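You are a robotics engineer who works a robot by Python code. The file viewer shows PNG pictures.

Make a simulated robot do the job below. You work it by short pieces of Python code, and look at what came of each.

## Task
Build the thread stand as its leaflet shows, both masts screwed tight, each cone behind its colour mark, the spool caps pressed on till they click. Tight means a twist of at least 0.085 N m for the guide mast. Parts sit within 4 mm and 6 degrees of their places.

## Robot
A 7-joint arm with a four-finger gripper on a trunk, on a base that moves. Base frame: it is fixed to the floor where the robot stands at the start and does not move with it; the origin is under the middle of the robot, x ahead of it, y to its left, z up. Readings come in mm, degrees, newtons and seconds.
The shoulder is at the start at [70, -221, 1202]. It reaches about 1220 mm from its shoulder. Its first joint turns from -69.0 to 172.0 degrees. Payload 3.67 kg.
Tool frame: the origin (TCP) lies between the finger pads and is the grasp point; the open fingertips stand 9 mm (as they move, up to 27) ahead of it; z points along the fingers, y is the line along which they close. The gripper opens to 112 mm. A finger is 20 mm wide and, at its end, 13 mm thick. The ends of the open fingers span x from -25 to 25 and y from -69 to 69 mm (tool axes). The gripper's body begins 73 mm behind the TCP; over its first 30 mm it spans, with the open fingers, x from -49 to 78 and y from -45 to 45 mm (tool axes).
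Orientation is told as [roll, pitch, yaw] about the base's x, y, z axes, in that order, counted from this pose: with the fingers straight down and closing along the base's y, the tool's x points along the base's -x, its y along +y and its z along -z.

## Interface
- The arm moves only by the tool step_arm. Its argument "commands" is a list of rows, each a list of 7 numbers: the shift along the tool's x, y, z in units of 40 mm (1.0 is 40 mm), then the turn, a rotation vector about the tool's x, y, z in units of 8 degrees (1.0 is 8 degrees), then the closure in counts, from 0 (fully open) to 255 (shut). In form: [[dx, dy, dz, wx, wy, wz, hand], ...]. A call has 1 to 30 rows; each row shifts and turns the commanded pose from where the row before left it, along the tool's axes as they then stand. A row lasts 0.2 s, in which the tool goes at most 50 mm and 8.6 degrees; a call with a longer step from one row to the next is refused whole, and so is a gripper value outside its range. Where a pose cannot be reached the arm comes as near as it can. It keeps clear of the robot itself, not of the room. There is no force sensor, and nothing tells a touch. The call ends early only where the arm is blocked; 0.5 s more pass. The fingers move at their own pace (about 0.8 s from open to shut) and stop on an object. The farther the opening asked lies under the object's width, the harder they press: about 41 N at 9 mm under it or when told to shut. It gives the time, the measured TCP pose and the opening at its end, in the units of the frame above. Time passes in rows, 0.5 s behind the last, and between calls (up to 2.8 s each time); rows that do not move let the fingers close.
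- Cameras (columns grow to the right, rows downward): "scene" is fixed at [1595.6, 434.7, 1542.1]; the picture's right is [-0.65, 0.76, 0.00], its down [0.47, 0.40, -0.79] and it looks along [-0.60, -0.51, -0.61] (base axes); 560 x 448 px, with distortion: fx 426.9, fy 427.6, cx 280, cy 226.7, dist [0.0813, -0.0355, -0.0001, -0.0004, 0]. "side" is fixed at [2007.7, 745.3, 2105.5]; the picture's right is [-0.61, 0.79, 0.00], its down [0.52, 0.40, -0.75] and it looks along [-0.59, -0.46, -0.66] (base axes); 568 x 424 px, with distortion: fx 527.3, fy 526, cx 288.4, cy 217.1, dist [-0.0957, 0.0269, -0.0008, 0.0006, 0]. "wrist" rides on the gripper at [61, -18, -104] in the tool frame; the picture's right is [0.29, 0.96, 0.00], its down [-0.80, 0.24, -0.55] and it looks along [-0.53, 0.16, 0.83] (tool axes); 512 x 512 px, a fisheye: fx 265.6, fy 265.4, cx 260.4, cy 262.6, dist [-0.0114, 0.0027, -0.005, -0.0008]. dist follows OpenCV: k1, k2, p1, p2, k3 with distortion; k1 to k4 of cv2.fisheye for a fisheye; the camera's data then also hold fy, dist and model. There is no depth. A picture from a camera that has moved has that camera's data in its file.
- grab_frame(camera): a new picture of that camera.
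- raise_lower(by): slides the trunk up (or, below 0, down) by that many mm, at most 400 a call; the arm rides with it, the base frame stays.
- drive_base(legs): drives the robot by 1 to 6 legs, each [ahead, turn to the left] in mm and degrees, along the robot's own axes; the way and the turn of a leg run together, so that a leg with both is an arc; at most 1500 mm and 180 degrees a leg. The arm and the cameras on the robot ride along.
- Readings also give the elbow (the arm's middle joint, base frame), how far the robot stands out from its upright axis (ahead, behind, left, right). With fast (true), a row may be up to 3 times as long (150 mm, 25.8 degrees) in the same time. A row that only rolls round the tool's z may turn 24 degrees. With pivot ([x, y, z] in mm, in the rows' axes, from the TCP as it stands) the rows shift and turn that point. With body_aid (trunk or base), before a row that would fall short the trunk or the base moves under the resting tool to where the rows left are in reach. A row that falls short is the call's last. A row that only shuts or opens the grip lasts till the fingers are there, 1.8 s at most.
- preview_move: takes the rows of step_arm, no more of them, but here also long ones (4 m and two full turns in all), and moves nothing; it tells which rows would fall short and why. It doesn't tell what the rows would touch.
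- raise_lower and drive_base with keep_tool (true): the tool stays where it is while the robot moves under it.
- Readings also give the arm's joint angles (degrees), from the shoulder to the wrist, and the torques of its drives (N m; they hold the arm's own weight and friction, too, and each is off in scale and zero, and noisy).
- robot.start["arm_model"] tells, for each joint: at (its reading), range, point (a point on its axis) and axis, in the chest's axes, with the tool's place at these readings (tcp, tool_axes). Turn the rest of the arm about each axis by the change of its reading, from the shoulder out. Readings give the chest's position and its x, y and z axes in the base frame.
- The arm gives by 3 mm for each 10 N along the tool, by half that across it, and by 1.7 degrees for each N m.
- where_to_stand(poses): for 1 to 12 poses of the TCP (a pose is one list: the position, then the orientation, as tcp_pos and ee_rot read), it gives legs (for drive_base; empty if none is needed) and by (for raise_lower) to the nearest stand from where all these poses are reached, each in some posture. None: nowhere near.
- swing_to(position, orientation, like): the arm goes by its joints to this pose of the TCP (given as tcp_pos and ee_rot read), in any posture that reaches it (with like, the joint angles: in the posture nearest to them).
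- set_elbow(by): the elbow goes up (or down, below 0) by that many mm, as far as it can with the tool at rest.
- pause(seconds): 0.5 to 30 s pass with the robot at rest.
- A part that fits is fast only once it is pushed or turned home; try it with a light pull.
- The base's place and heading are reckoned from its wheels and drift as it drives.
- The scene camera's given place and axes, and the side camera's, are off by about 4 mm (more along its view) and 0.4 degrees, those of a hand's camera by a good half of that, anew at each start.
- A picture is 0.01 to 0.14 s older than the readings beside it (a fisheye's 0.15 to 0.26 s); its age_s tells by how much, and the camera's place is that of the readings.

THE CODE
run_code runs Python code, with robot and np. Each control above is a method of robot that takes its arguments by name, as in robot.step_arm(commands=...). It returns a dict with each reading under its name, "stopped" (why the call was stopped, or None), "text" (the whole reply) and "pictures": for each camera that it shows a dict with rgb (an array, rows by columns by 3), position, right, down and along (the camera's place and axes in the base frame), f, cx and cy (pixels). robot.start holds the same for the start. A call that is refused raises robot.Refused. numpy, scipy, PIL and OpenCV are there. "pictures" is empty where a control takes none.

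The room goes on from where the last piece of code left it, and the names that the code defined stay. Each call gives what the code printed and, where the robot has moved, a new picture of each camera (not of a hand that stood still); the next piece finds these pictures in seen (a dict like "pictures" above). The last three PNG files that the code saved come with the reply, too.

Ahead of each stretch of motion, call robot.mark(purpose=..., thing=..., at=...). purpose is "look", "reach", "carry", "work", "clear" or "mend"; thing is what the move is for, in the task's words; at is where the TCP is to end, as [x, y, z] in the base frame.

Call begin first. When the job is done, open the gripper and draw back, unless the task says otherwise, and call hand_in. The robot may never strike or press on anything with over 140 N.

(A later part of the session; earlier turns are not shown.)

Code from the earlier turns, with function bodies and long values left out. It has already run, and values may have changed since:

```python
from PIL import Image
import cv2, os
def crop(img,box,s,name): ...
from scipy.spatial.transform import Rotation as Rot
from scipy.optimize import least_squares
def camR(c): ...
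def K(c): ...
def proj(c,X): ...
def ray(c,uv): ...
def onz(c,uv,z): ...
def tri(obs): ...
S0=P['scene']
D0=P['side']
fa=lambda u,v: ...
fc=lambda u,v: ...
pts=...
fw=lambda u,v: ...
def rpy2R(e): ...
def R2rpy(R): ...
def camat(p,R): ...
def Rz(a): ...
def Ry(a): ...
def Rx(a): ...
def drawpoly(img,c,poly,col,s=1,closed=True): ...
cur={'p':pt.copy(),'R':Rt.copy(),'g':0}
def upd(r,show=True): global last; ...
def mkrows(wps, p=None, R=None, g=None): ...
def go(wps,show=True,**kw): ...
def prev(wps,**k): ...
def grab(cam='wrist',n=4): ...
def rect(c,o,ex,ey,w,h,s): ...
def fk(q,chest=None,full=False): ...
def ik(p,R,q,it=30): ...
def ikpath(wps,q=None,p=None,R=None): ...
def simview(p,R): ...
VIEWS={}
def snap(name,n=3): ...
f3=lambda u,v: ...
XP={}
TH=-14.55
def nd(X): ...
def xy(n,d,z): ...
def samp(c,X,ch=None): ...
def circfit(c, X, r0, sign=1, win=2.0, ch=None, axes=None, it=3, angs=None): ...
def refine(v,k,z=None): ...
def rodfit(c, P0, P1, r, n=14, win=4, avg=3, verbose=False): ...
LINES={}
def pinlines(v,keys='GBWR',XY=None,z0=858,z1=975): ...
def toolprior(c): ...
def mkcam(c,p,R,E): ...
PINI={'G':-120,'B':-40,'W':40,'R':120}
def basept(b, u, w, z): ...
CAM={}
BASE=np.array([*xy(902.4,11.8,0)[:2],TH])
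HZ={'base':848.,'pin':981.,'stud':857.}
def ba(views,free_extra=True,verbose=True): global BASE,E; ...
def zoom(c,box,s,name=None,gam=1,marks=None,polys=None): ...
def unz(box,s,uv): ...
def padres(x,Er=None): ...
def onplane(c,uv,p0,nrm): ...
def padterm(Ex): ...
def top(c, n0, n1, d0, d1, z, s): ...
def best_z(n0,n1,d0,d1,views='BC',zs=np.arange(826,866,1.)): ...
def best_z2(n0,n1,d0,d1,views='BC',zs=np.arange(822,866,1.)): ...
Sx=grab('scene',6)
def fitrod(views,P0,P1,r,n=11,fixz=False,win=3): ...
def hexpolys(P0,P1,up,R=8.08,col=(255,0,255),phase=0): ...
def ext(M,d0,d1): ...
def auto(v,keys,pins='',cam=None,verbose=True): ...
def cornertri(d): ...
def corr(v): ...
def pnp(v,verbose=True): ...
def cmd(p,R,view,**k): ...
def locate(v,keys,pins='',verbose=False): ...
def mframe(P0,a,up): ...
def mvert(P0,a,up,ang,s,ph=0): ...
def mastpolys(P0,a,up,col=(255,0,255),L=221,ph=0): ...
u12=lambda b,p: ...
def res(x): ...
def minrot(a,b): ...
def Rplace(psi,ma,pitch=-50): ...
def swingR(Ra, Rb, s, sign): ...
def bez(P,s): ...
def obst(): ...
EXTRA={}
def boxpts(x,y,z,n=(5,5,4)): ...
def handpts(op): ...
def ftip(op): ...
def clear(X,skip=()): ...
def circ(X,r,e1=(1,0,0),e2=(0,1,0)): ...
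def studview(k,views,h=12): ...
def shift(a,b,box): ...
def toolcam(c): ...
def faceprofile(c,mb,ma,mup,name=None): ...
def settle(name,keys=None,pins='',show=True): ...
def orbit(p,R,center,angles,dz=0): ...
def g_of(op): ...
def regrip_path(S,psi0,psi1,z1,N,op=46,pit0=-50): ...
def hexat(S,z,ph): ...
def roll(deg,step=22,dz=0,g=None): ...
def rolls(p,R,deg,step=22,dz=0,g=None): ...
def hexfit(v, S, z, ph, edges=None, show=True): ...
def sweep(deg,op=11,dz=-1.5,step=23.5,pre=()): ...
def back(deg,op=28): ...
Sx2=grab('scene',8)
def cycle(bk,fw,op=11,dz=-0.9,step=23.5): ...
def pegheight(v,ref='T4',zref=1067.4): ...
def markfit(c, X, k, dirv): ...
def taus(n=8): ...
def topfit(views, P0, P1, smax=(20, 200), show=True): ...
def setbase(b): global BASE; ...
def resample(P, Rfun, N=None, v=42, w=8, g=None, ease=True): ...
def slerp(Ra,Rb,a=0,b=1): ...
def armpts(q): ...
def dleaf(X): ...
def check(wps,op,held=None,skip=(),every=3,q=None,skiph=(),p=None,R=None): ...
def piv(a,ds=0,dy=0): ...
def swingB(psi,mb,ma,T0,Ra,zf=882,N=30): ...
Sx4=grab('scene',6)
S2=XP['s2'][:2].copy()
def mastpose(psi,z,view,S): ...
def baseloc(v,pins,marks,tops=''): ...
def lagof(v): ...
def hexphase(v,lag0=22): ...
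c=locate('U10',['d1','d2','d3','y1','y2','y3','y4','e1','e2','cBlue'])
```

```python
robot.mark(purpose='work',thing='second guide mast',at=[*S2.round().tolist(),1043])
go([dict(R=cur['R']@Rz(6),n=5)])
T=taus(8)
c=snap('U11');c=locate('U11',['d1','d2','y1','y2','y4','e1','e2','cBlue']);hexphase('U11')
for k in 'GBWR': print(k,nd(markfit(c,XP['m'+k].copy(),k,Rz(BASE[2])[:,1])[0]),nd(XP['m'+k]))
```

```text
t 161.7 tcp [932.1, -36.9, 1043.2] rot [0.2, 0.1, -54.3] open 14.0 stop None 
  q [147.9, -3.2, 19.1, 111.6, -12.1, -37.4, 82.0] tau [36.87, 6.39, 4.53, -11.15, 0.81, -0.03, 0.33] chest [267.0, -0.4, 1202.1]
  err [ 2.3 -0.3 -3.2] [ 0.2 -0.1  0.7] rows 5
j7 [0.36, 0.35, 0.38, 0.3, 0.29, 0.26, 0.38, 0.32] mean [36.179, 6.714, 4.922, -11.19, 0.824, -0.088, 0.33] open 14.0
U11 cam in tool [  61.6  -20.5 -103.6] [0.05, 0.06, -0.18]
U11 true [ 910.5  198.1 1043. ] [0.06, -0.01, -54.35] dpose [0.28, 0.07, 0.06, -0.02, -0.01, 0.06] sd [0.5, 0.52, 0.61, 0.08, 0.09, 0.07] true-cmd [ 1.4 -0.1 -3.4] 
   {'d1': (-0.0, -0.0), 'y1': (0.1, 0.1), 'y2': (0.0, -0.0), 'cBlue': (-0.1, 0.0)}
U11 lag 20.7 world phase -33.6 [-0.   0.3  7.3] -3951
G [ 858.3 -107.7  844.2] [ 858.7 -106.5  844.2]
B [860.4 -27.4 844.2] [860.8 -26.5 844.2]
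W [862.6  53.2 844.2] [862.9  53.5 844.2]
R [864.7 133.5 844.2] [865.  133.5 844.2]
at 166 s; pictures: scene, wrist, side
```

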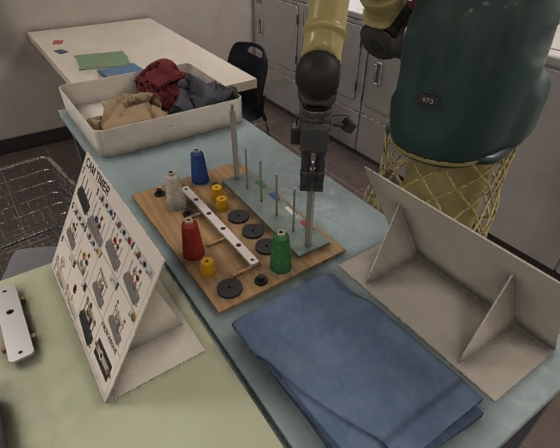

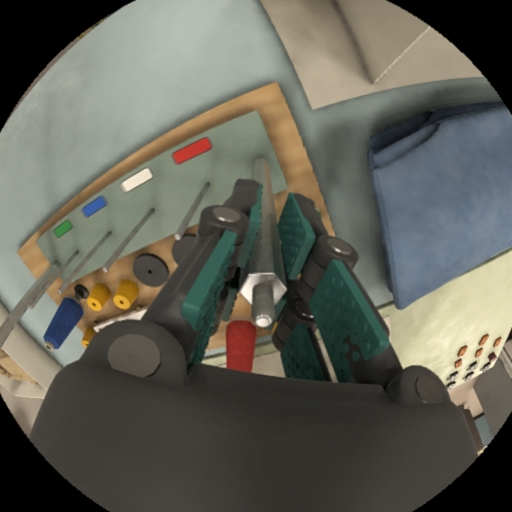

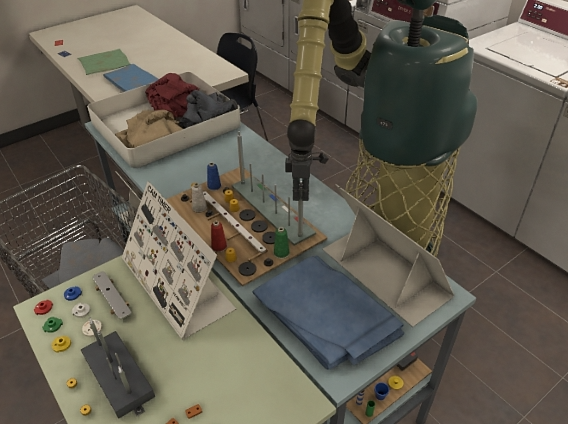

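```python
th=TH-1.52;s2=xy(910.6,197.7,0)[:2]
setbase([*(s2-(Rz(th)@[0,185,0])[:2]),th]);S1=XP['s1'][:2].copy();S2=XP['s2'][:2].copy();print(nd(XP['s1']),nd(XP['s2']))
EXTRA['mastB']=(*S2,10,1081)
OFF=np.array([1.3,-0.6,-1.5])
pA=np.r_[S1,1047]-OFF;RA=rpy2R((0,0,-46));p0=cur['p']+[0,0,62];pA1=pA+[0,0,62]
w1=[dict(g=g_of(38),n=1),dict(p=cur['p']+[0,0,25],n=1),dict(p=p0,n=1)]
w2=resample([p0,p0+[0,0,45],pA1+[0,0,45],pA1],slerp(cur['R'],RA),ease=False,v=45)
w3=[dict(p=pA+[0,0,30],n=1),dict(p=pA+[0,0,8],n=1),dict(p=pA,n=1)]
check(w1+w2+w3,38,None,every=2)
robot.mark(purpose='clear',thing='second guide mast',at=p0.round().tolist())
robot.mark(purpose='reach',thing='first guide mast',at=pA.round().tolist())
go(w1+w2+w3)
c=settle('V1');crop(c['rgb'],(0,0,512,400),3,'a.png')
```

```text
[ 900.8 -172.2  852. ] [910.6 197.7 852. ]
0 [ 909.  198. 1046.] [  0.   0. -55.] step 0 0.0 q [148.  -3.  19. 111. -12. -38.  82.] hand (9, 'mastB') held (999, '') arm (77, 'mastB') elbow z 1624.0
2 [ 909.  198. 1108.] [  0.   0. -55.] step 37 0.0 q [153.  -2.  20. 110. -11. -44.  82.] hand (9, 'mastB') held (999, '') arm (139, 'mastB') elbow z 1648.0
4 [ 907.  121. 1137.] [  0.   0. -53.] step 43 1.0 q [157.   4.  17. 115. -14. -46.  77.] hand (39, 'mastB') held (999, '') arm (177, 'mastB') elbow z 1668.0
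6 [ 905.   35. 1143.] [  0.   0. -51.] step 43 1.0 q [161.  11.  11. 119. -19. -46.  71.] hand (118, 'mastB') held (999, '') arm (220, 'mastB') elbow z 1675.0
8 [ 903.  -51. 1142.] [  0.   0. -49.] step 43 1.0 q [165.  17.   4. 122. -24. -46.  66.] hand (78, 'mastA') held (999, '') arm (198, 'mastA') elbow z 1674.0
10 [ 900. -137. 1131.] [  0.   0. -47.] step 43 1.0 q [168.  22.  -4. 123. -29. -46.  59.] hand (22, 'mastA') held (999, '') arm (163, 'mastA') elbow z 1664.0
12 [ 899. -172. 1078.] [  0.   0. -46.] step 32 0.0 q [165.  24.  -8. 125. -34. -40.  58.] hand (9, 'mastA') held (999, '') arm (109, 'mastA') elbow z 1647.0
14 [ 899. -172. 1048.] [  0.   0. -46.] step 8 0.0 q [161.  24.  -8. 126. -35. -36.  59.] hand (9, 'mastA') held (999, '') arm (79, 'mastA') elbow z 1638.0
min joint margin 2 hand (9, 'mastA') held (999, '') arm (77, 'mastB') leaflet 52.0
t 169.6 tcp [829.3, -392.5, 1046.1] rot [0.1, 0.2, -45.9] open 37.8 stop None 
  q [161.2, 24.2, -8.6, 125.4, -34.3, -36.1, 58.2] tau [25.47, -16.85, 7.55, -8.94, 0.16, -0.1, 0.0] chest [268.0, -1.3, 1202.1]
  err [ 2.  -0.2 -2.4] [0.2 0.1 0.1] rows 15
t 170.2 tcp [829.5, -392.4, 1046.2] rot [0.1, 0.2, -45.9] open 37.8 stop None 
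  q [161.2, 24.2, -8.6, 125.4, -34.3, -36.1, 58.2] tau [25.71, -17.47, 8.12, -7.89, 0.17, 0.02, 0.08] chest [268.1, -1.2, 1202.1]
V1 cam in tool [  60.4  -17.7 -102. ] [0.07, -0.02, 0.02]
at 170 s; pictures: scene, wrist, side, a.png
```

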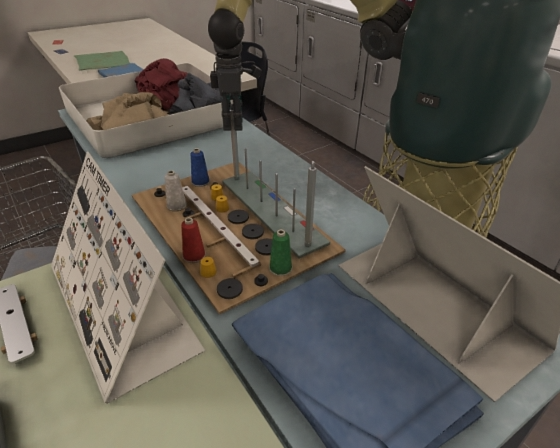

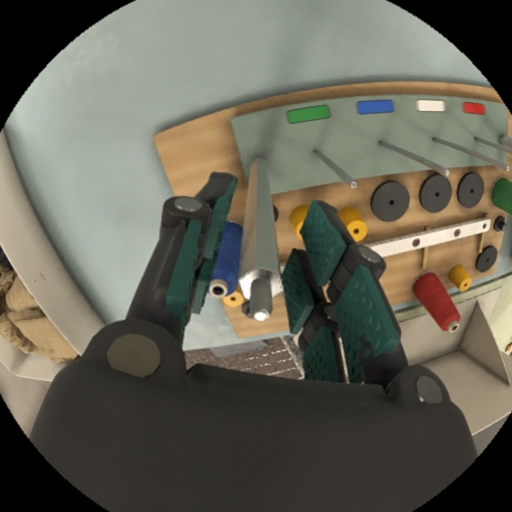

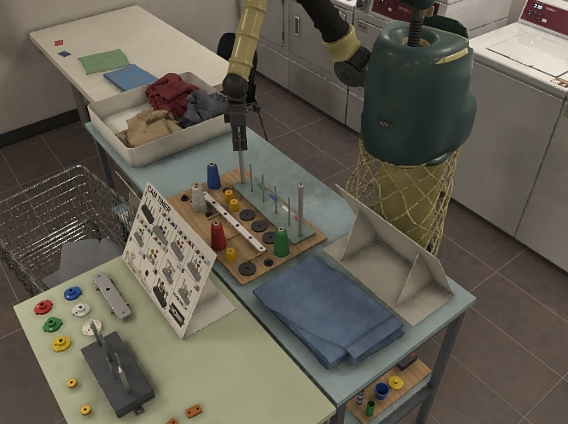

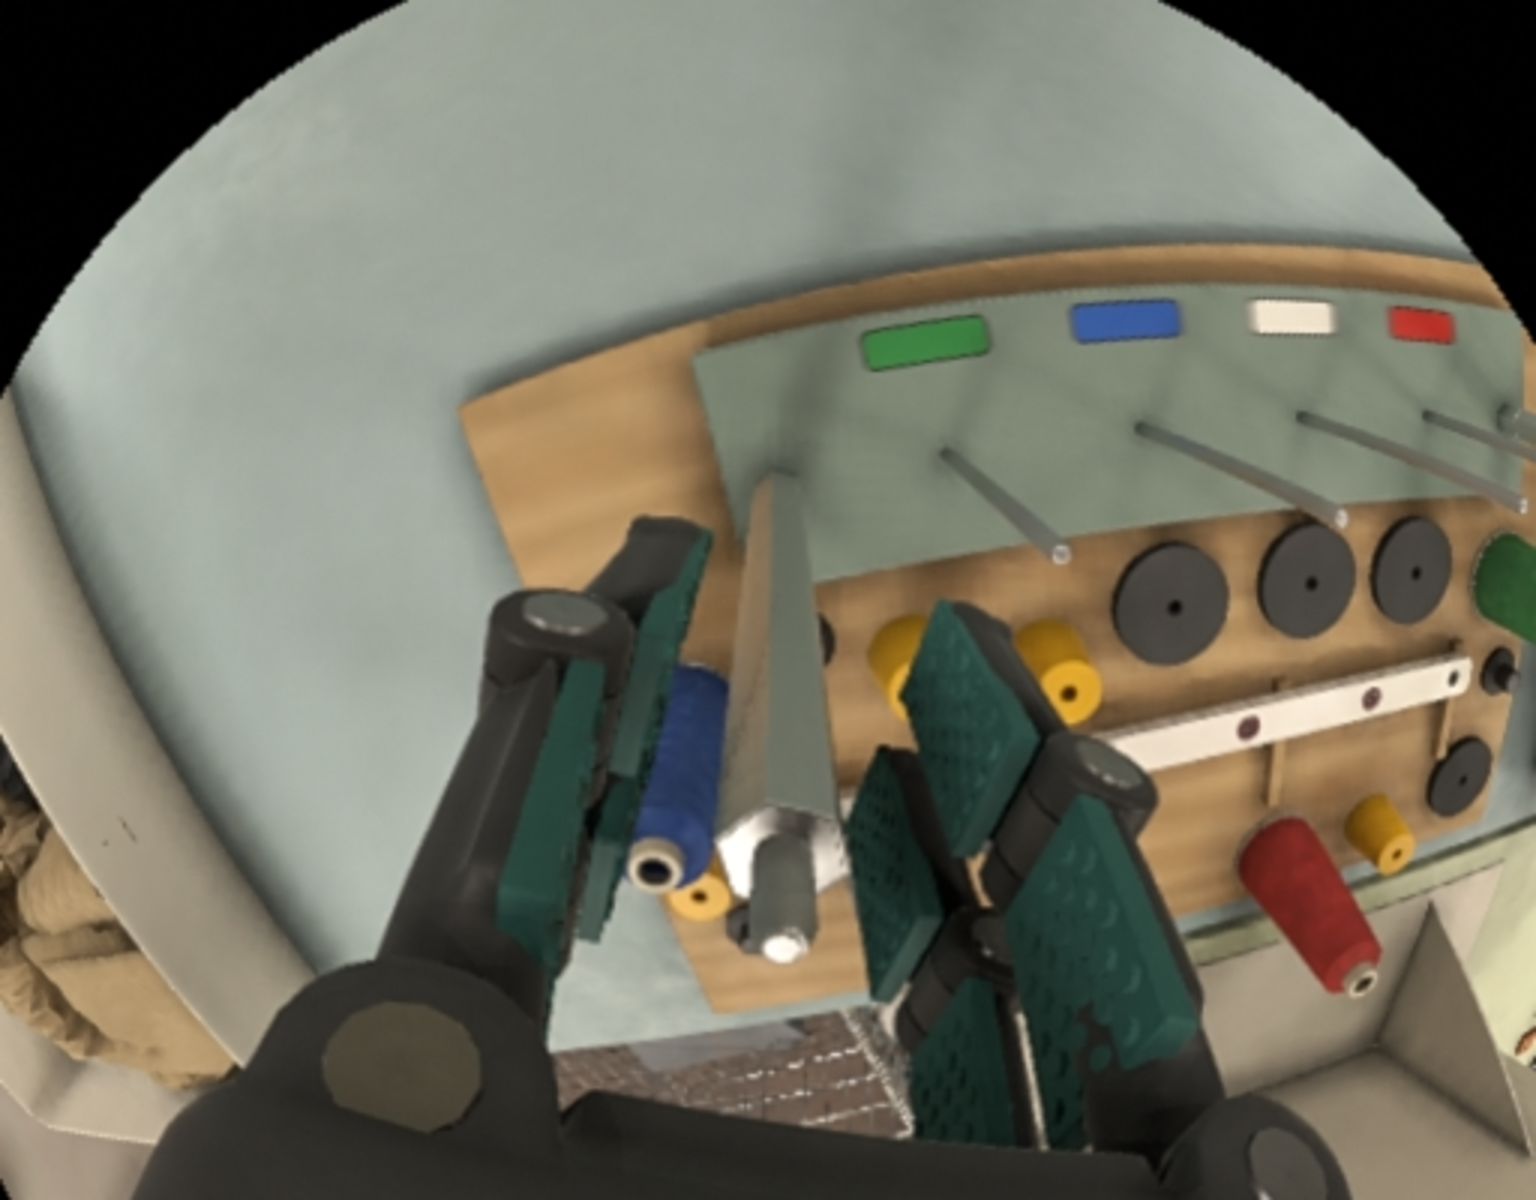

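```python
KEYV=['d1','d2','d3','y2','y3','y4','e3','e4','cBlue','cRed']
c=locate('V1',KEYV)
def fitbase(views,pins,marks='GBWR',verbose=True):
    # base pose from pin silhouettes and marks, with the cameras fixed by the loose parts
    for it in range(2):
        L=[];M=[]
        for v,ps in zip(views,pins):
            auto(v,[],ps,cam=CAM[v],verbose=False)
            for k in ps:
                if (v,k) in LINES and len(LINES[v,k]): L.append((CAM[v],k,LINES.pop((v,k))))
        def res(b):
            r=[]
            for c,k,uv in L:
                nrm=np.cross([0,0,1.],basept(b,PINI[k],0,900)-c['position']);nrm/=np.linalg.norm(nrm);r.append(ray(c,uv)@nrm*265.6/.3)
            return np.r_[np.concatenate(r),(b-BASE)/[2,2,.5]]
        s=least_squares(res,BASE,loss='soft_l1');setbase(s.x);EXTRA['mastB']=(*XP['s2'][:2],10,1081)
    if verbose: print('base',BASE.round(2).tolist(),'s1',nd(XP['s1']),'s2',nd(XP['s2']),'rms',np.sqrt(np.mean(s.fun**2)).round(2)*.3)
fitbase(['V1','U8','U10','U11'],['GBW','BWR','BWR','BWR'])
S1=XP['s1'][:2].copy();S2=XP['s2'][:2].copy()
x=hexfit('V1',S1,1064.5,R2rpy(c['TR'])[2]+90);pegA=onz(c,f3(784,946),1080.8);print('peg',nd(pegA),'tool',nd(c['Tp']))
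tgt=(S1+pegA[:2])/2
robot.mark(purpose='work',thing='first guide mast',at=[*S1.round().tolist(),1045])
go([dict(p=cur['p']+np.r_[tgt-c['Tp'][:2],0],n=1),dict(g=g_of(5),n=1),dict(R=cur['R']@Rz(2),n=3)])
T=taus(6)
c=snap('V2');c=locate('V2',['d1','d2','d3','y2','y3','e3','e4','cRed'])
for k in 'GBWR': print(k,nd(markfit(c,XP['m'+k].copy(),k,Rz(BASE[2])[:,1])[0]),nd(XP['m'+k]))
print(lagof('V1'),lagof('V2'))
Image.fromarray(np.hstack([zoom(VIEWS[v],(228,255,295,335),7,None,.8) for v in('V1','V2')])).save('b.png')
```

```text
V1 true [ 901.5 -171.4 1045. ] [0.08, 0.18, -45.86] dpose [-0.22, -0.05, -0.22, -0.04, -0.03, 0.05] sd [0.26, 0.31, 0.3, 0.06, 0.07, 0.04] true-cmd [ 2.1  0.5 -3.5] 
   {'d1': (-0.0, -0.0), 'd2': (-0.0, -0.1), 'd3': (-0.0, -0.1), 'y2': (0.0, -0.1), 'y3': (-0.0, 0.1), 'y4': (0.1, 0.1), 'e3': (-0.1, 0.1), 'e4': (0.0, 0.1), 'cBlue': (-0.1, -0.0), 'cRed': (-0.0, -0.0)}
base [879.72, -215.33, -16.13] s1 [ 900.5 -172.3  852. ] s2 [910.7 197.5 852. ] rms 0.087
V1 hex [3.59, -1.11] z 1061.39 ph 43.7 ph-hand -0.5
peg [ 901.1 -172.  1080.8] tool [ 901.5 -171.4 1045. ]
t 171.9 tcp [828.5, -392.8, 1046.7] rot [0.3, 0.0, -47.6] open 11.9 stop None 
  q [161.5, 24.4, -8.7, 125.7, -34.9, -35.9, 60.2] tau [24.27, -17.15, 6.36, -9.43, 0.01, -0.7, 0.09] chest [268.1, -0.9, 1202.2]
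  err [ 2.   0.1 -1.8] [ 0.2 -0.2  0.4] rows 5
j7 [0.17, 0.04, 0.17, 0.12, 0.14, 0.17] mean [24.525, -16.932, 5.445, -8.33, 0.002, -0.663, 0.135] open 11.9
V2 cam in tool [  59.7  -19.2 -102. ] [0.01, 0.14, -0.02]
V2 true [ 900.7 -172.3 1046. ] [0.24, -0.01, -47.61] dpose [-0.06, 0.49, 0.37, -0.03, -0.01, 0.04] sd [0.36, 0.34, 0.53, 0.07, 0.07, 0.05] true-cmd [ 2.   0.4 -2.5] 
   {'d1': (0.0, -0.1), 'd2': (-0.0, -0.1), 'd3': (-0.0, -0.1), 'y2': (0.1, 0.1), 'y3': (-0.1, 0.1), 'e3': (0.0, -0.0), 'e4': (-0.0, 0.1), 'cRed': (0.1, -0.0)}
G [ 858.3 -105.9  844.2] [ 858.5 -106.2  844.2]
B [860.4 -25.7 844.2] [860.7 -26.2 844.2]
W [862.5  54.2 844.2] [862.9  53.8 844.2]
R [864.7 135.2 844.2] [865.1 133.8 844.2]
[36.2, -2.0, -0.7] [27.2, 2.0, -1.1]
at 175 s; pictures: scene, wrist, side, b.png
```

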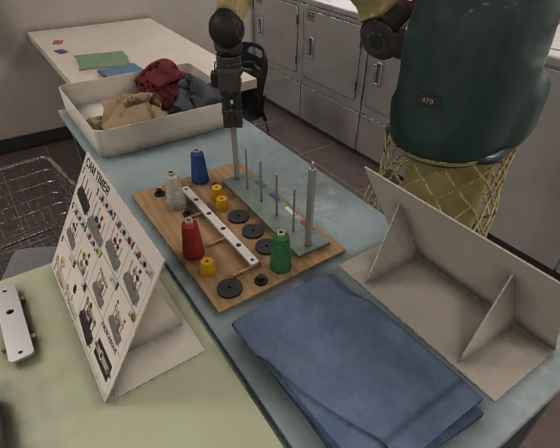

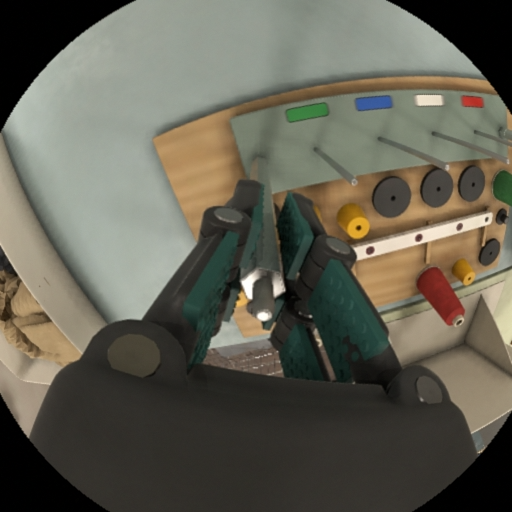

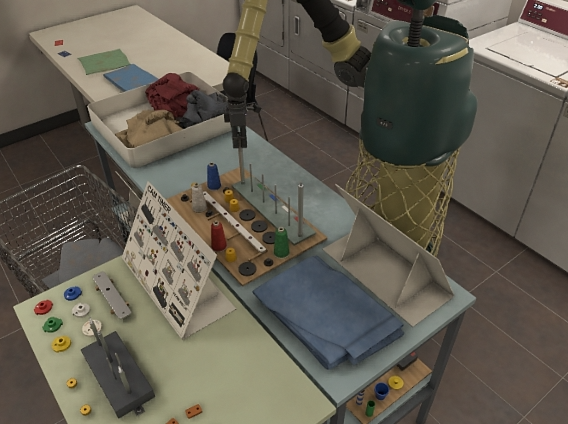

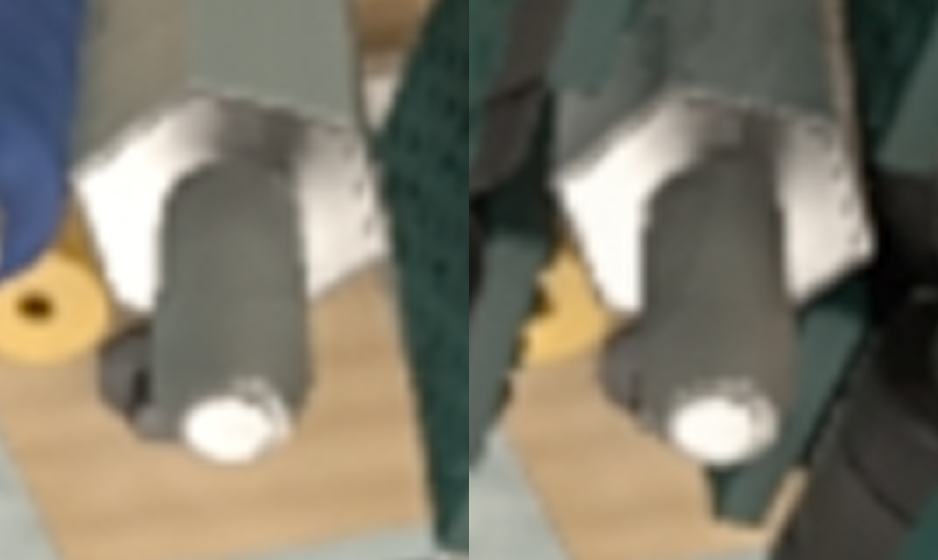

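```python
robot.mark(purpose='work',thing='first guide mast',at=[*S1.round().tolist(),1045])
go([dict(R=cur['R']@Rz(2.5),n=3)])
T=taus(6)
c=snap('V3');c=locate('V3',['d1','d2','d3','y2','y3','e3','e4','cRed'])
for k in 'GBWR': print(k,nd(markfit(c,XP['m'+k].copy(),k,Rz(BASE[2])[:,1])[0]),nd(XP['m'+k]))
print(lagof('V3'))
Image.fromarray(np.hstack([zoom(VIEWS[v],(228,255,295,335),7,None,.8) for v in('V1','V2','V3')])).save('b.png')
```

```text
t 175.7 tcp [828.4, -392.7, 1046.7] rot [0.3, -0.1, -49.9] open 12.3 stop None 
  q [161.4, 23.7, -9.0, 125.7, -33.9, -35.5, 61.8] tau [24.51, -16.12, 6.29, -7.05, 0.33, -0.46, 0.05] chest [268.0, -1.4, 1202.2]
  err [ 1.9  0.2 -1.8] [ 0.1 -0.3  0.6] rows 3
j7 [0.16, 0.02, 0.16, 0.15, 0.1, 0.11] mean [24.39, -16.452, 6.315, -7.498, 0.35, -0.535, 0.117] open 12.3
V3 cam in tool [  60.8  -18.5 -102.7] [-0.1, 0.03, -0.17]
V3 true [ 900.4 -172.1 1046. ] [0.23, -0.09, -50.2] dpose [-0.01, 0.04, -0.09, -0.05, 0.02, 0.02] sd [0.34, 0.33, 0.51, 0.07, 0.07, 0.05] true-cmd [ 1.7  0.5 -2.5] 
   {'d1': (0.1, -0.1), 'd2': (-0.1, -0.0), 'd3': (-0.1, -0.0), 'y2': (0.0, 0.1), 'y3': (-0.0, 0.0), 'e3': (0.1, 0.1), 'e4': (0.0, -0.0), 'cRed': (-0.0, 0.1)}
G [ 858.2 -106.   844.2] [ 858.5 -106.2  844.2]
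B [860.3 -25.7 844.2] [860.7 -26.2 844.2]
W [862.5  54.3 844.2] [862.9  53.8 844.2]
R [864.6 135.3 844.2] [865.1 133.8 844.2]
[30.1, 6.0, -1.1]
at 179 s; pictures: scene, wrist, side, b.png
```

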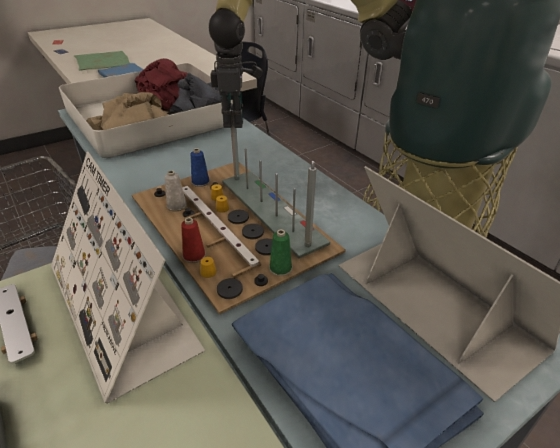

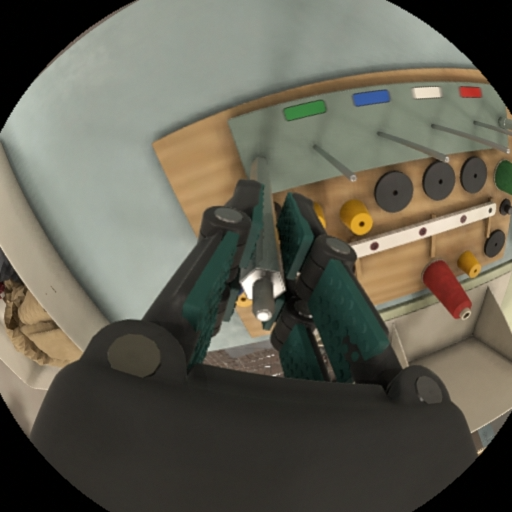

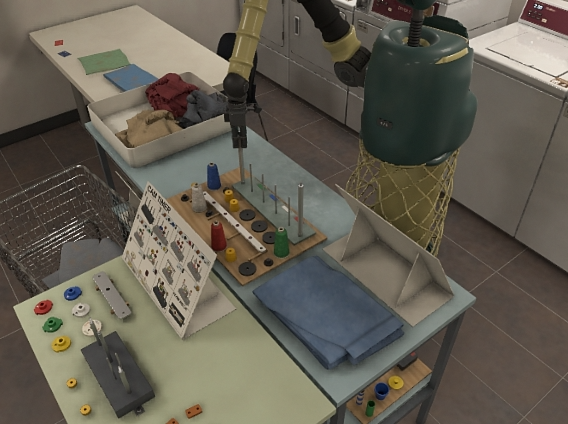

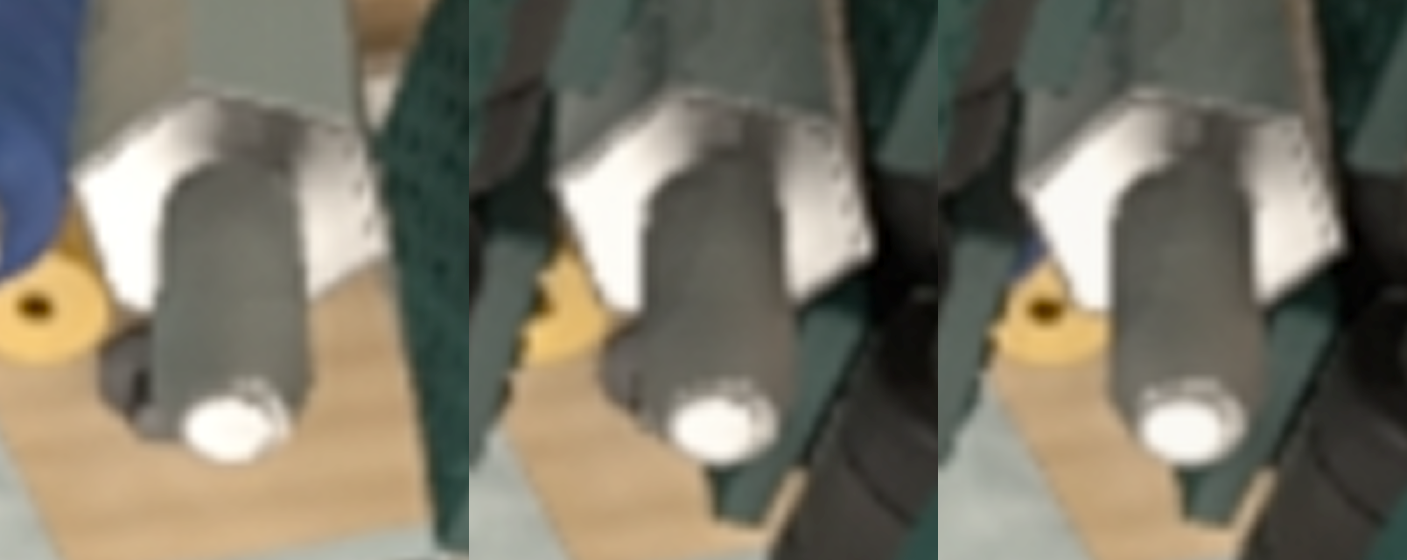

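```python
robot.mark(purpose='work',thing='first guide mast',at=[*S1.round().tolist(),1045])
go([dict(R=cur['R']@Rz(10),n=7)])
T=taus(6)
c=snap('V4');c=locate('V4',['d1','d2','d3','y2','y3','e3','e4','cRed'])
for k in 'GBWR': print(k,nd(markfit(c,XP['m'+k].copy(),k,Rz(BASE[2])[:,1])[0]),nd(XP['m'+k]))
print(lagof('V4'))
Image.fromarray(np.hstack([zoom(VIEWS[v],(228,255,295,335),7,None,.8) for v in('V2','V3','V4')])).save('b.png')
```

```text
t 180.3 tcp [828.5, -393.1, 1046.7] rot [0.1, 0.2, -59.7] open 13.1 stop None 
  q [160.9, 21.6, -10.3, 125.6, -29.6, -34.5, 67.5] tau [25.41, -15.35, 3.94, -8.65, 0.02, -0.73, 0.21] chest [268.9, -0.1, 1201.9]
  err [ 2.  -0.2 -1.8] [0.2 0.  0.8] rows 7
j7 [0.26, 0.33, 0.32, 0.11, 0.34, 0.19] mean [24.962, -15.83, 3.19, -8.302, -0.173, -1.075, 0.258] open 13.1
V4 cam in tool [  59.6  -19.2 -101.5] [0.01, -0.0, -0.15]
V4 true [ 900.8 -172.7 1045.7] [0.12, 0.26, -59.88] dpose [0.21, 0.51, 0.34, -0.04, 0.02, 0.06] sd [0.35, 0.35, 0.53, 0.08, 0.07, 0.05] true-cmd [ 2.1 -0.  -2.8] 
   {'d1': (-0.0, -0.1), 'd2': (-0.0, -0.0), 'd3': (-0.1, -0.1), 'y2': (0.1, 0.1), 'y3': (-0.1, 0.1), 'e3': (0.1, 0.0), 'e4': (-0.0, 0.0), 'cRed': (0.0, 0.1)}
G [ 858.3 -106.   844.2] [ 858.5 -106.2  844.2]
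B [860.4 -25.9 844.2] [860.7 -26.2 844.2]
W [862.6  54.2 844.2] [862.9  53.8 844.2]
R [864.4 136.5 844.2] [865.1 133.8 844.2]
[40.8, 17.0, -0.5]
at 183 s; pictures: scene, wrist, side, b.png
```

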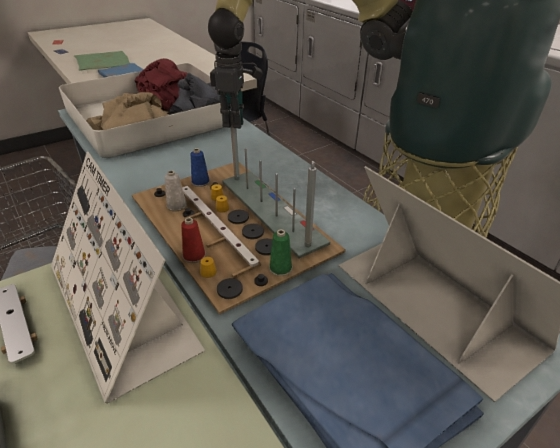

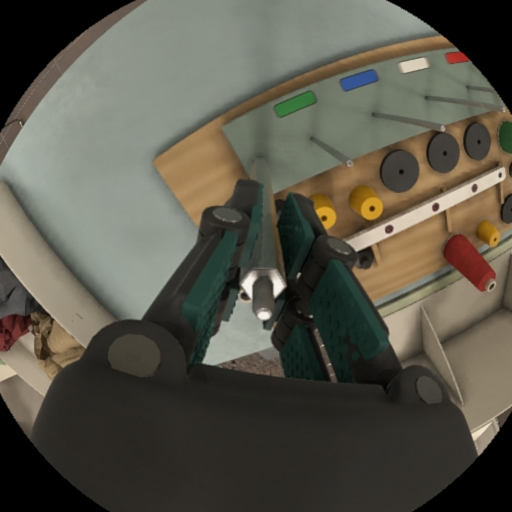

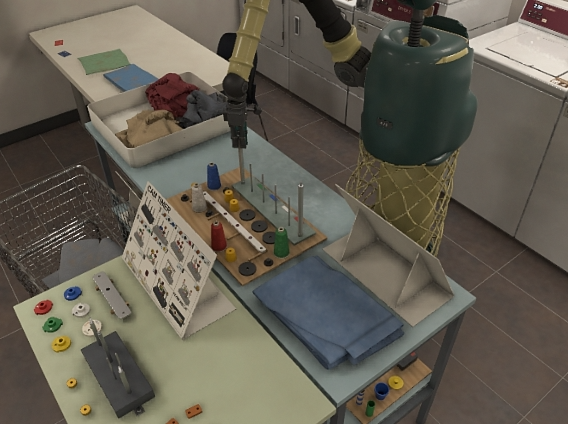

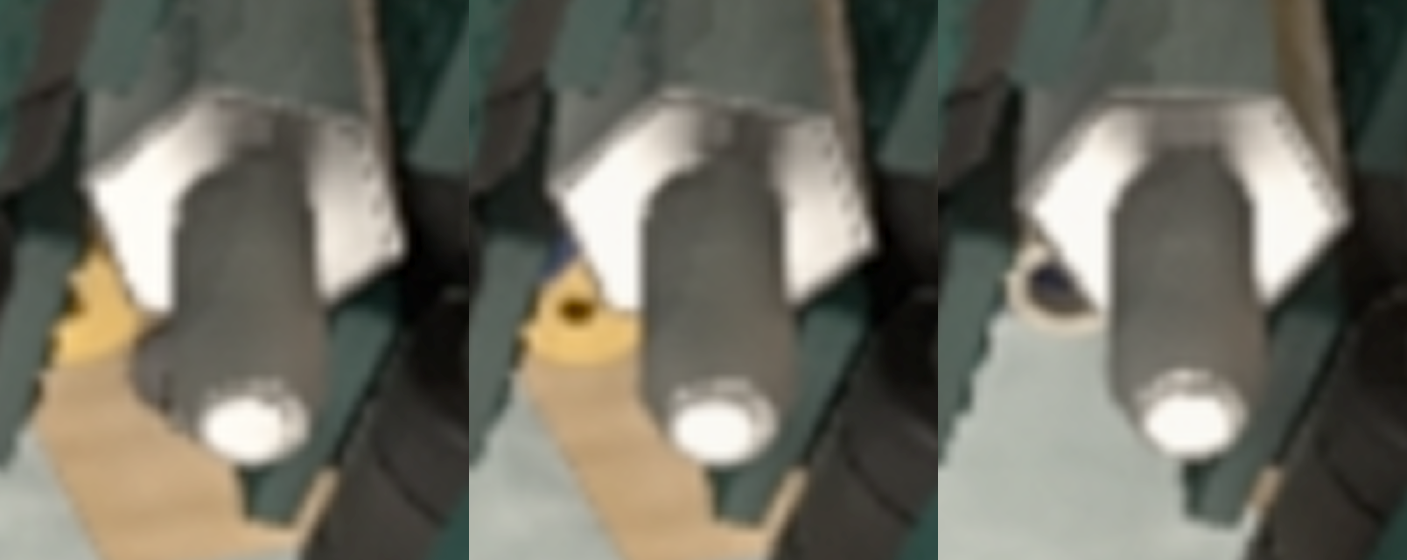

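```python
# calibrate the scene camera on the wrist map (start picture, before the base moved)
b0=[876.88,-215.38,-14.64];kp={'pinG_top':basept(b0,-120,0,976.4),'pinB_top':basept(b0,-40,0,976.4),'pinW_top':basept(b0,40,0,976.4),'pinR_top':basept(b0,120,0,976.4),
'pinG_bot':basept(b0,-120,0,843.9),'pinB_bot':basept(b0,-40,0,843.9),'pinW_bot':basept(b0,40,0,843.9),'pinR_bot':basept(b0,120,0,843.9),
'blue':XP['cBlue'],'white':XP['cWhite'],'red':XP['cRed'],'green':XP['cGreen'],'y1':XP['y1'],'y2':XP['y2'],'y3':XP['y3'],'d1':XP['d1'],'d2':XP['d2'],'d3':XP['d3'],'d4':XP['d4'],'bar_h1':XP['h1'],'bar_h2':XP['h2']}
def adj(c,x):
    d=dict(c);M=Rot.from_rotvec(np.radians(x[3:])).as_matrix()@camR(c).T;d['position']=c['position']+x[:3];d['right'],d['down'],d['along']=M.T;return d
XS={}
for nm,c0,f,i in(('scene',S0,fa,0),('side',D0,fc,1)):
    s=least_squares(lambda x:np.r_[((proj(adj(c0,x),list(kp.values()))-np.array([f(*pts[k][i]) for k in kp]))/.25).ravel(),x[:3]/6,x[3:]/.5],np.zeros(6),loss='soft_l1');XS[nm]=s.x;print(nm,s.x.round(2),np.sqrt(np.mean(s.fun[:-6]**2))*.25)
def sc(c,nm='scene'): return adj(c,XS[nm])
def boxpolys(p,R,x,y,z,col=(255,0,255)):
    out=[]
    for zz in z: out.append((np.array([p+R@[a,b,zz] for a,b in((x[0],y[0]),(x[1],y[0]),(x[1],y[1]),(x[0],y[1]),(x[0],y[0]))]),col))
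    return out
Sx5=grab('scene',6);ims=[]
for s_,v in((Sx,'C'),(Sx4,'J1'),(Sx5,'V4'),(Sx2,'T4')):
    c=CAM[v];s_=sc(s_);q=proj(s_,c['Tp']-c['TR'][:,2]*100)[0].round()
    ims.append(zoom(s_,(q[0]-48,q[1]-50,q[0]+48,q[1]+46),8,None,.55,polys=boxpolys(c['Tp'],c['TR'],(-49,49),(-45,45),(-73,-103,-150))))
Image.fromarray(np.vstack([np.hstack(ims[:2]),np.hstack(ims[2:])])).save('a.png')
```

```text
scene [-1.7  4.3 -0.1  0.7 -0.1  0.6] 0.16581509393462457
side [ 2.6  3.2  5.3  0.1 -0.1  0.1] 0.16704433017845524
scene frame std 0.66380656 pos [array([1595.6,  434.7, 1542.1]), array([1595.6,  434.7, 1542.1])]
at 183 s; pictures: a.png
```

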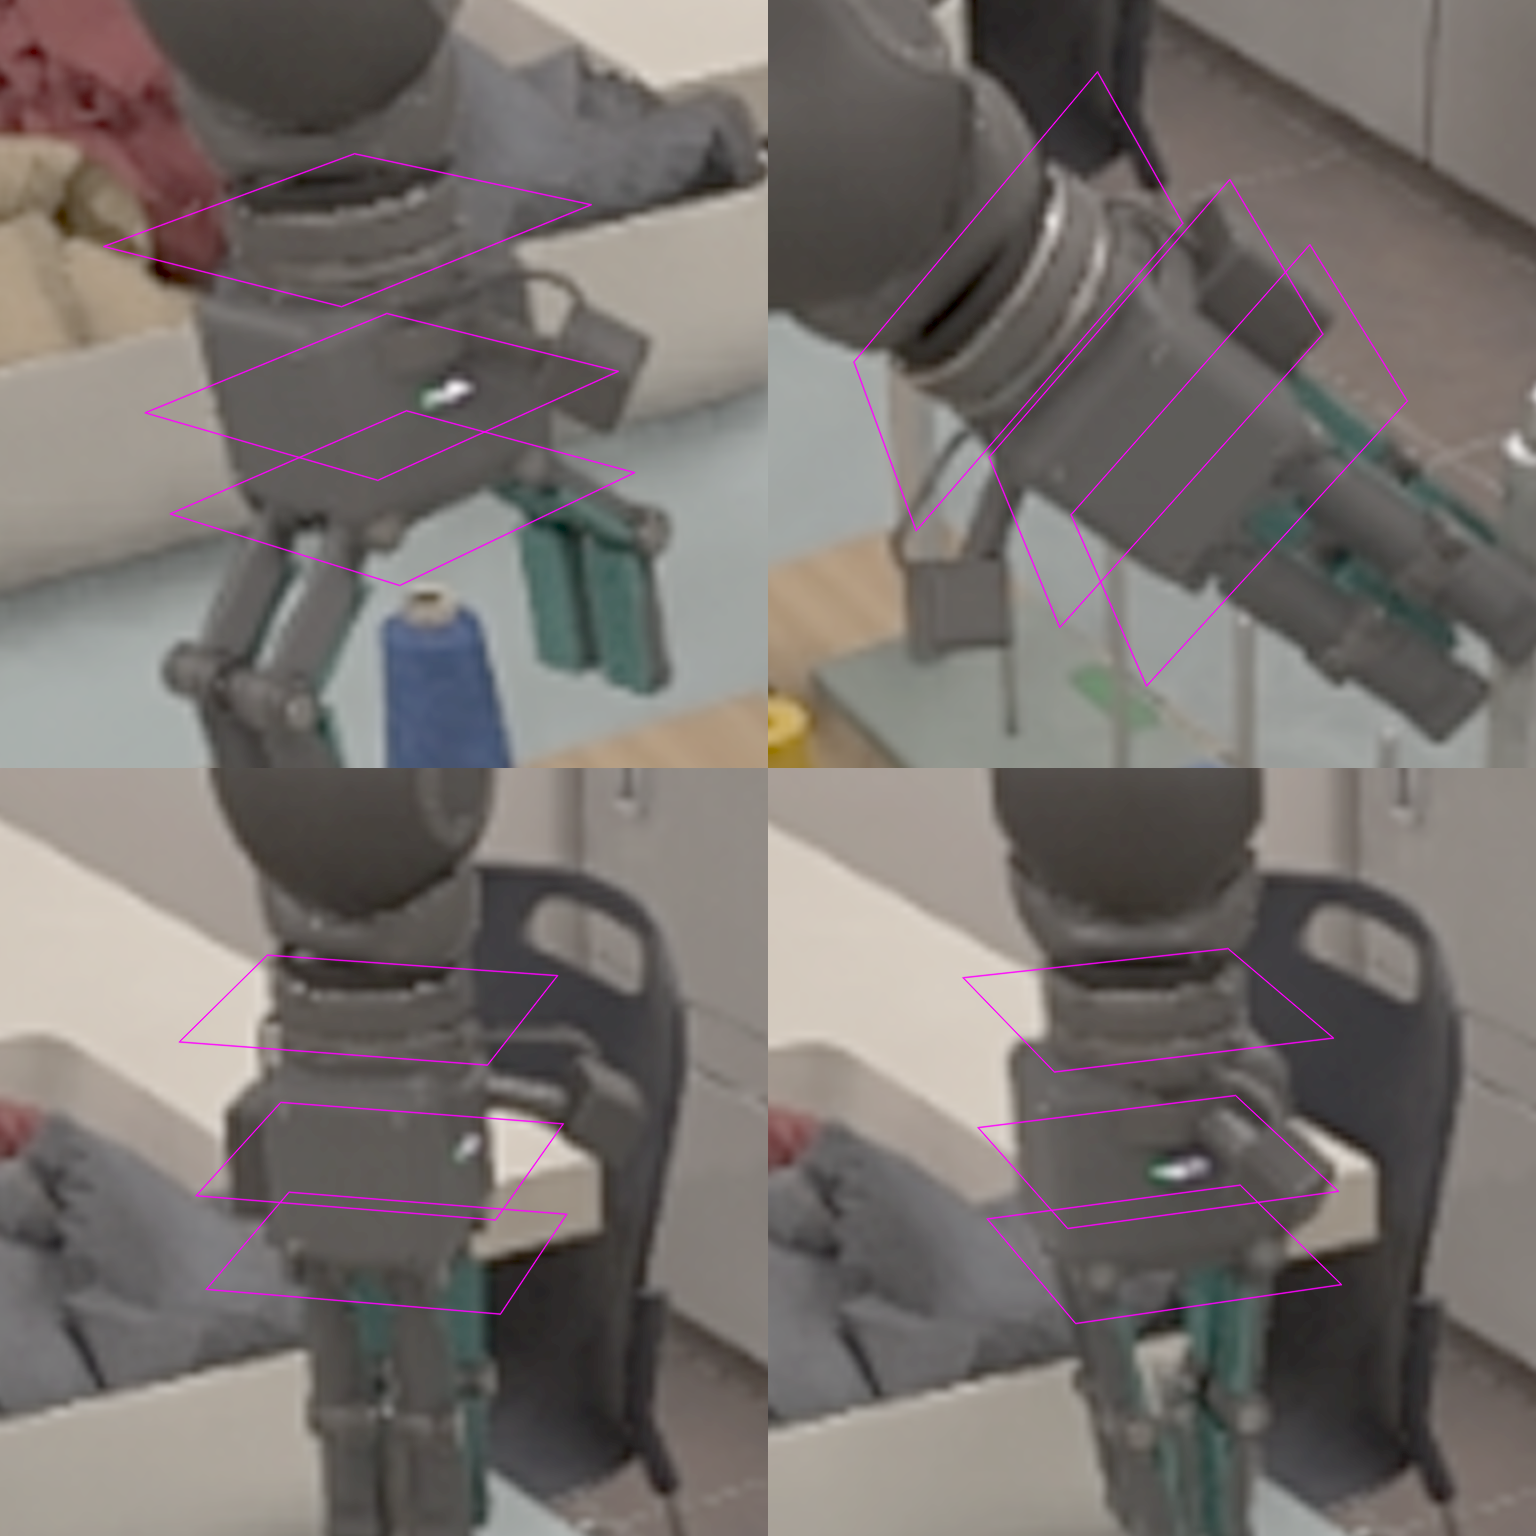

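```python
for v,ks in(('B',['d1','d2','d3','d4']),('D',['d1','d2','d3']),('U1',['d2','d3','d4']),('T4',['d1']),('V1',['d1','d2','d3'])):
    out=[]
    for k in ks:
        c=CAM[v];a0=np.degrees(np.arctan2(*(XP[k]-c['position'])[[1,0]]))
        X,r,e=circfit(c,XP[k],29,1,2.5,(1,0,-1),angs=a0+np.linspace(-80,80,24));out.append((k,round(float(r+(X-XP[k])@Rz(a0)[:,0]),2)))
    print(v,out)
def grid(im,n0,n1,d0,d1,s,step=20):
    im=np.ascontiguousarray(im)
    for n in range(int(np.ceil(n0/step)*step),int(n1),step):
        y=int((n1-n)*s);cv2.line(im,(0,y),(12,y),(255,255,255),1);cv2.putText(im,str(n),(14,y+4),0,.4,(255,255,255))
    for d in range(int(np.ceil(d0/step)*step),int(d1),step):
        x=int((d1-d)*s);cv2.line(im,(x,0),(x,12),(255,255,255),1);cv2.putText(im,str(d),(x-12,24),0,.4,(255,255,255))
    return im
Image.fromarray(np.vstack([grid(top(CAM[v],920,1070,-120,250,z,4.2),920,1070,-120,250,4.2) for v,z in(('V1',838.3),('U1',838.3))])).save('a.png')
Image.fromarray(np.vstack([grid(top(CAM[v],920,1130,-280,20,z,3.6),920,1130,-280,20,3.6) for v,z in(('T1',832),('T8',832))])).save('b.png')
# far edge of the base
for v in('V1','U1','U8'):
    c=CAM[v];out=[]
    for u in(-100,-20,50,120,190):
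        t=np.arange(30,55,.05);X=np.array([basept(BASE,u,w,HZ['base']) for w in t]);I=samp(c,X,(1,-1,0));out.append(round(float(t[np.argmax(np.gradient(I))]),1))
    print(v,out)
```

```text
B [('d1', 28.8), ('d2', 28.84), ('d3', 28.69), ('d4', 28.54)]
D [('d1', 28.82), ('d2', 28.67), ('d3', 28.59)]
U1 [('d2', 28.4), ('d3', 28.58), ('d4', 28.69)]
T4 [('d1', 28.52)]
V1 [('d1', 28.53), ('d2', 28.5), ('d3', 28.54)]
V1 [40.9, 41.3, 37.0, 40.3, 47.8]
U1 [50.9, 46.1, 37.7, 41.6, 41.6]
U8 [42.2, 41.0, 41.7, 39.5, 54.8]
at 183 s; pictures: a.png, b.png
```

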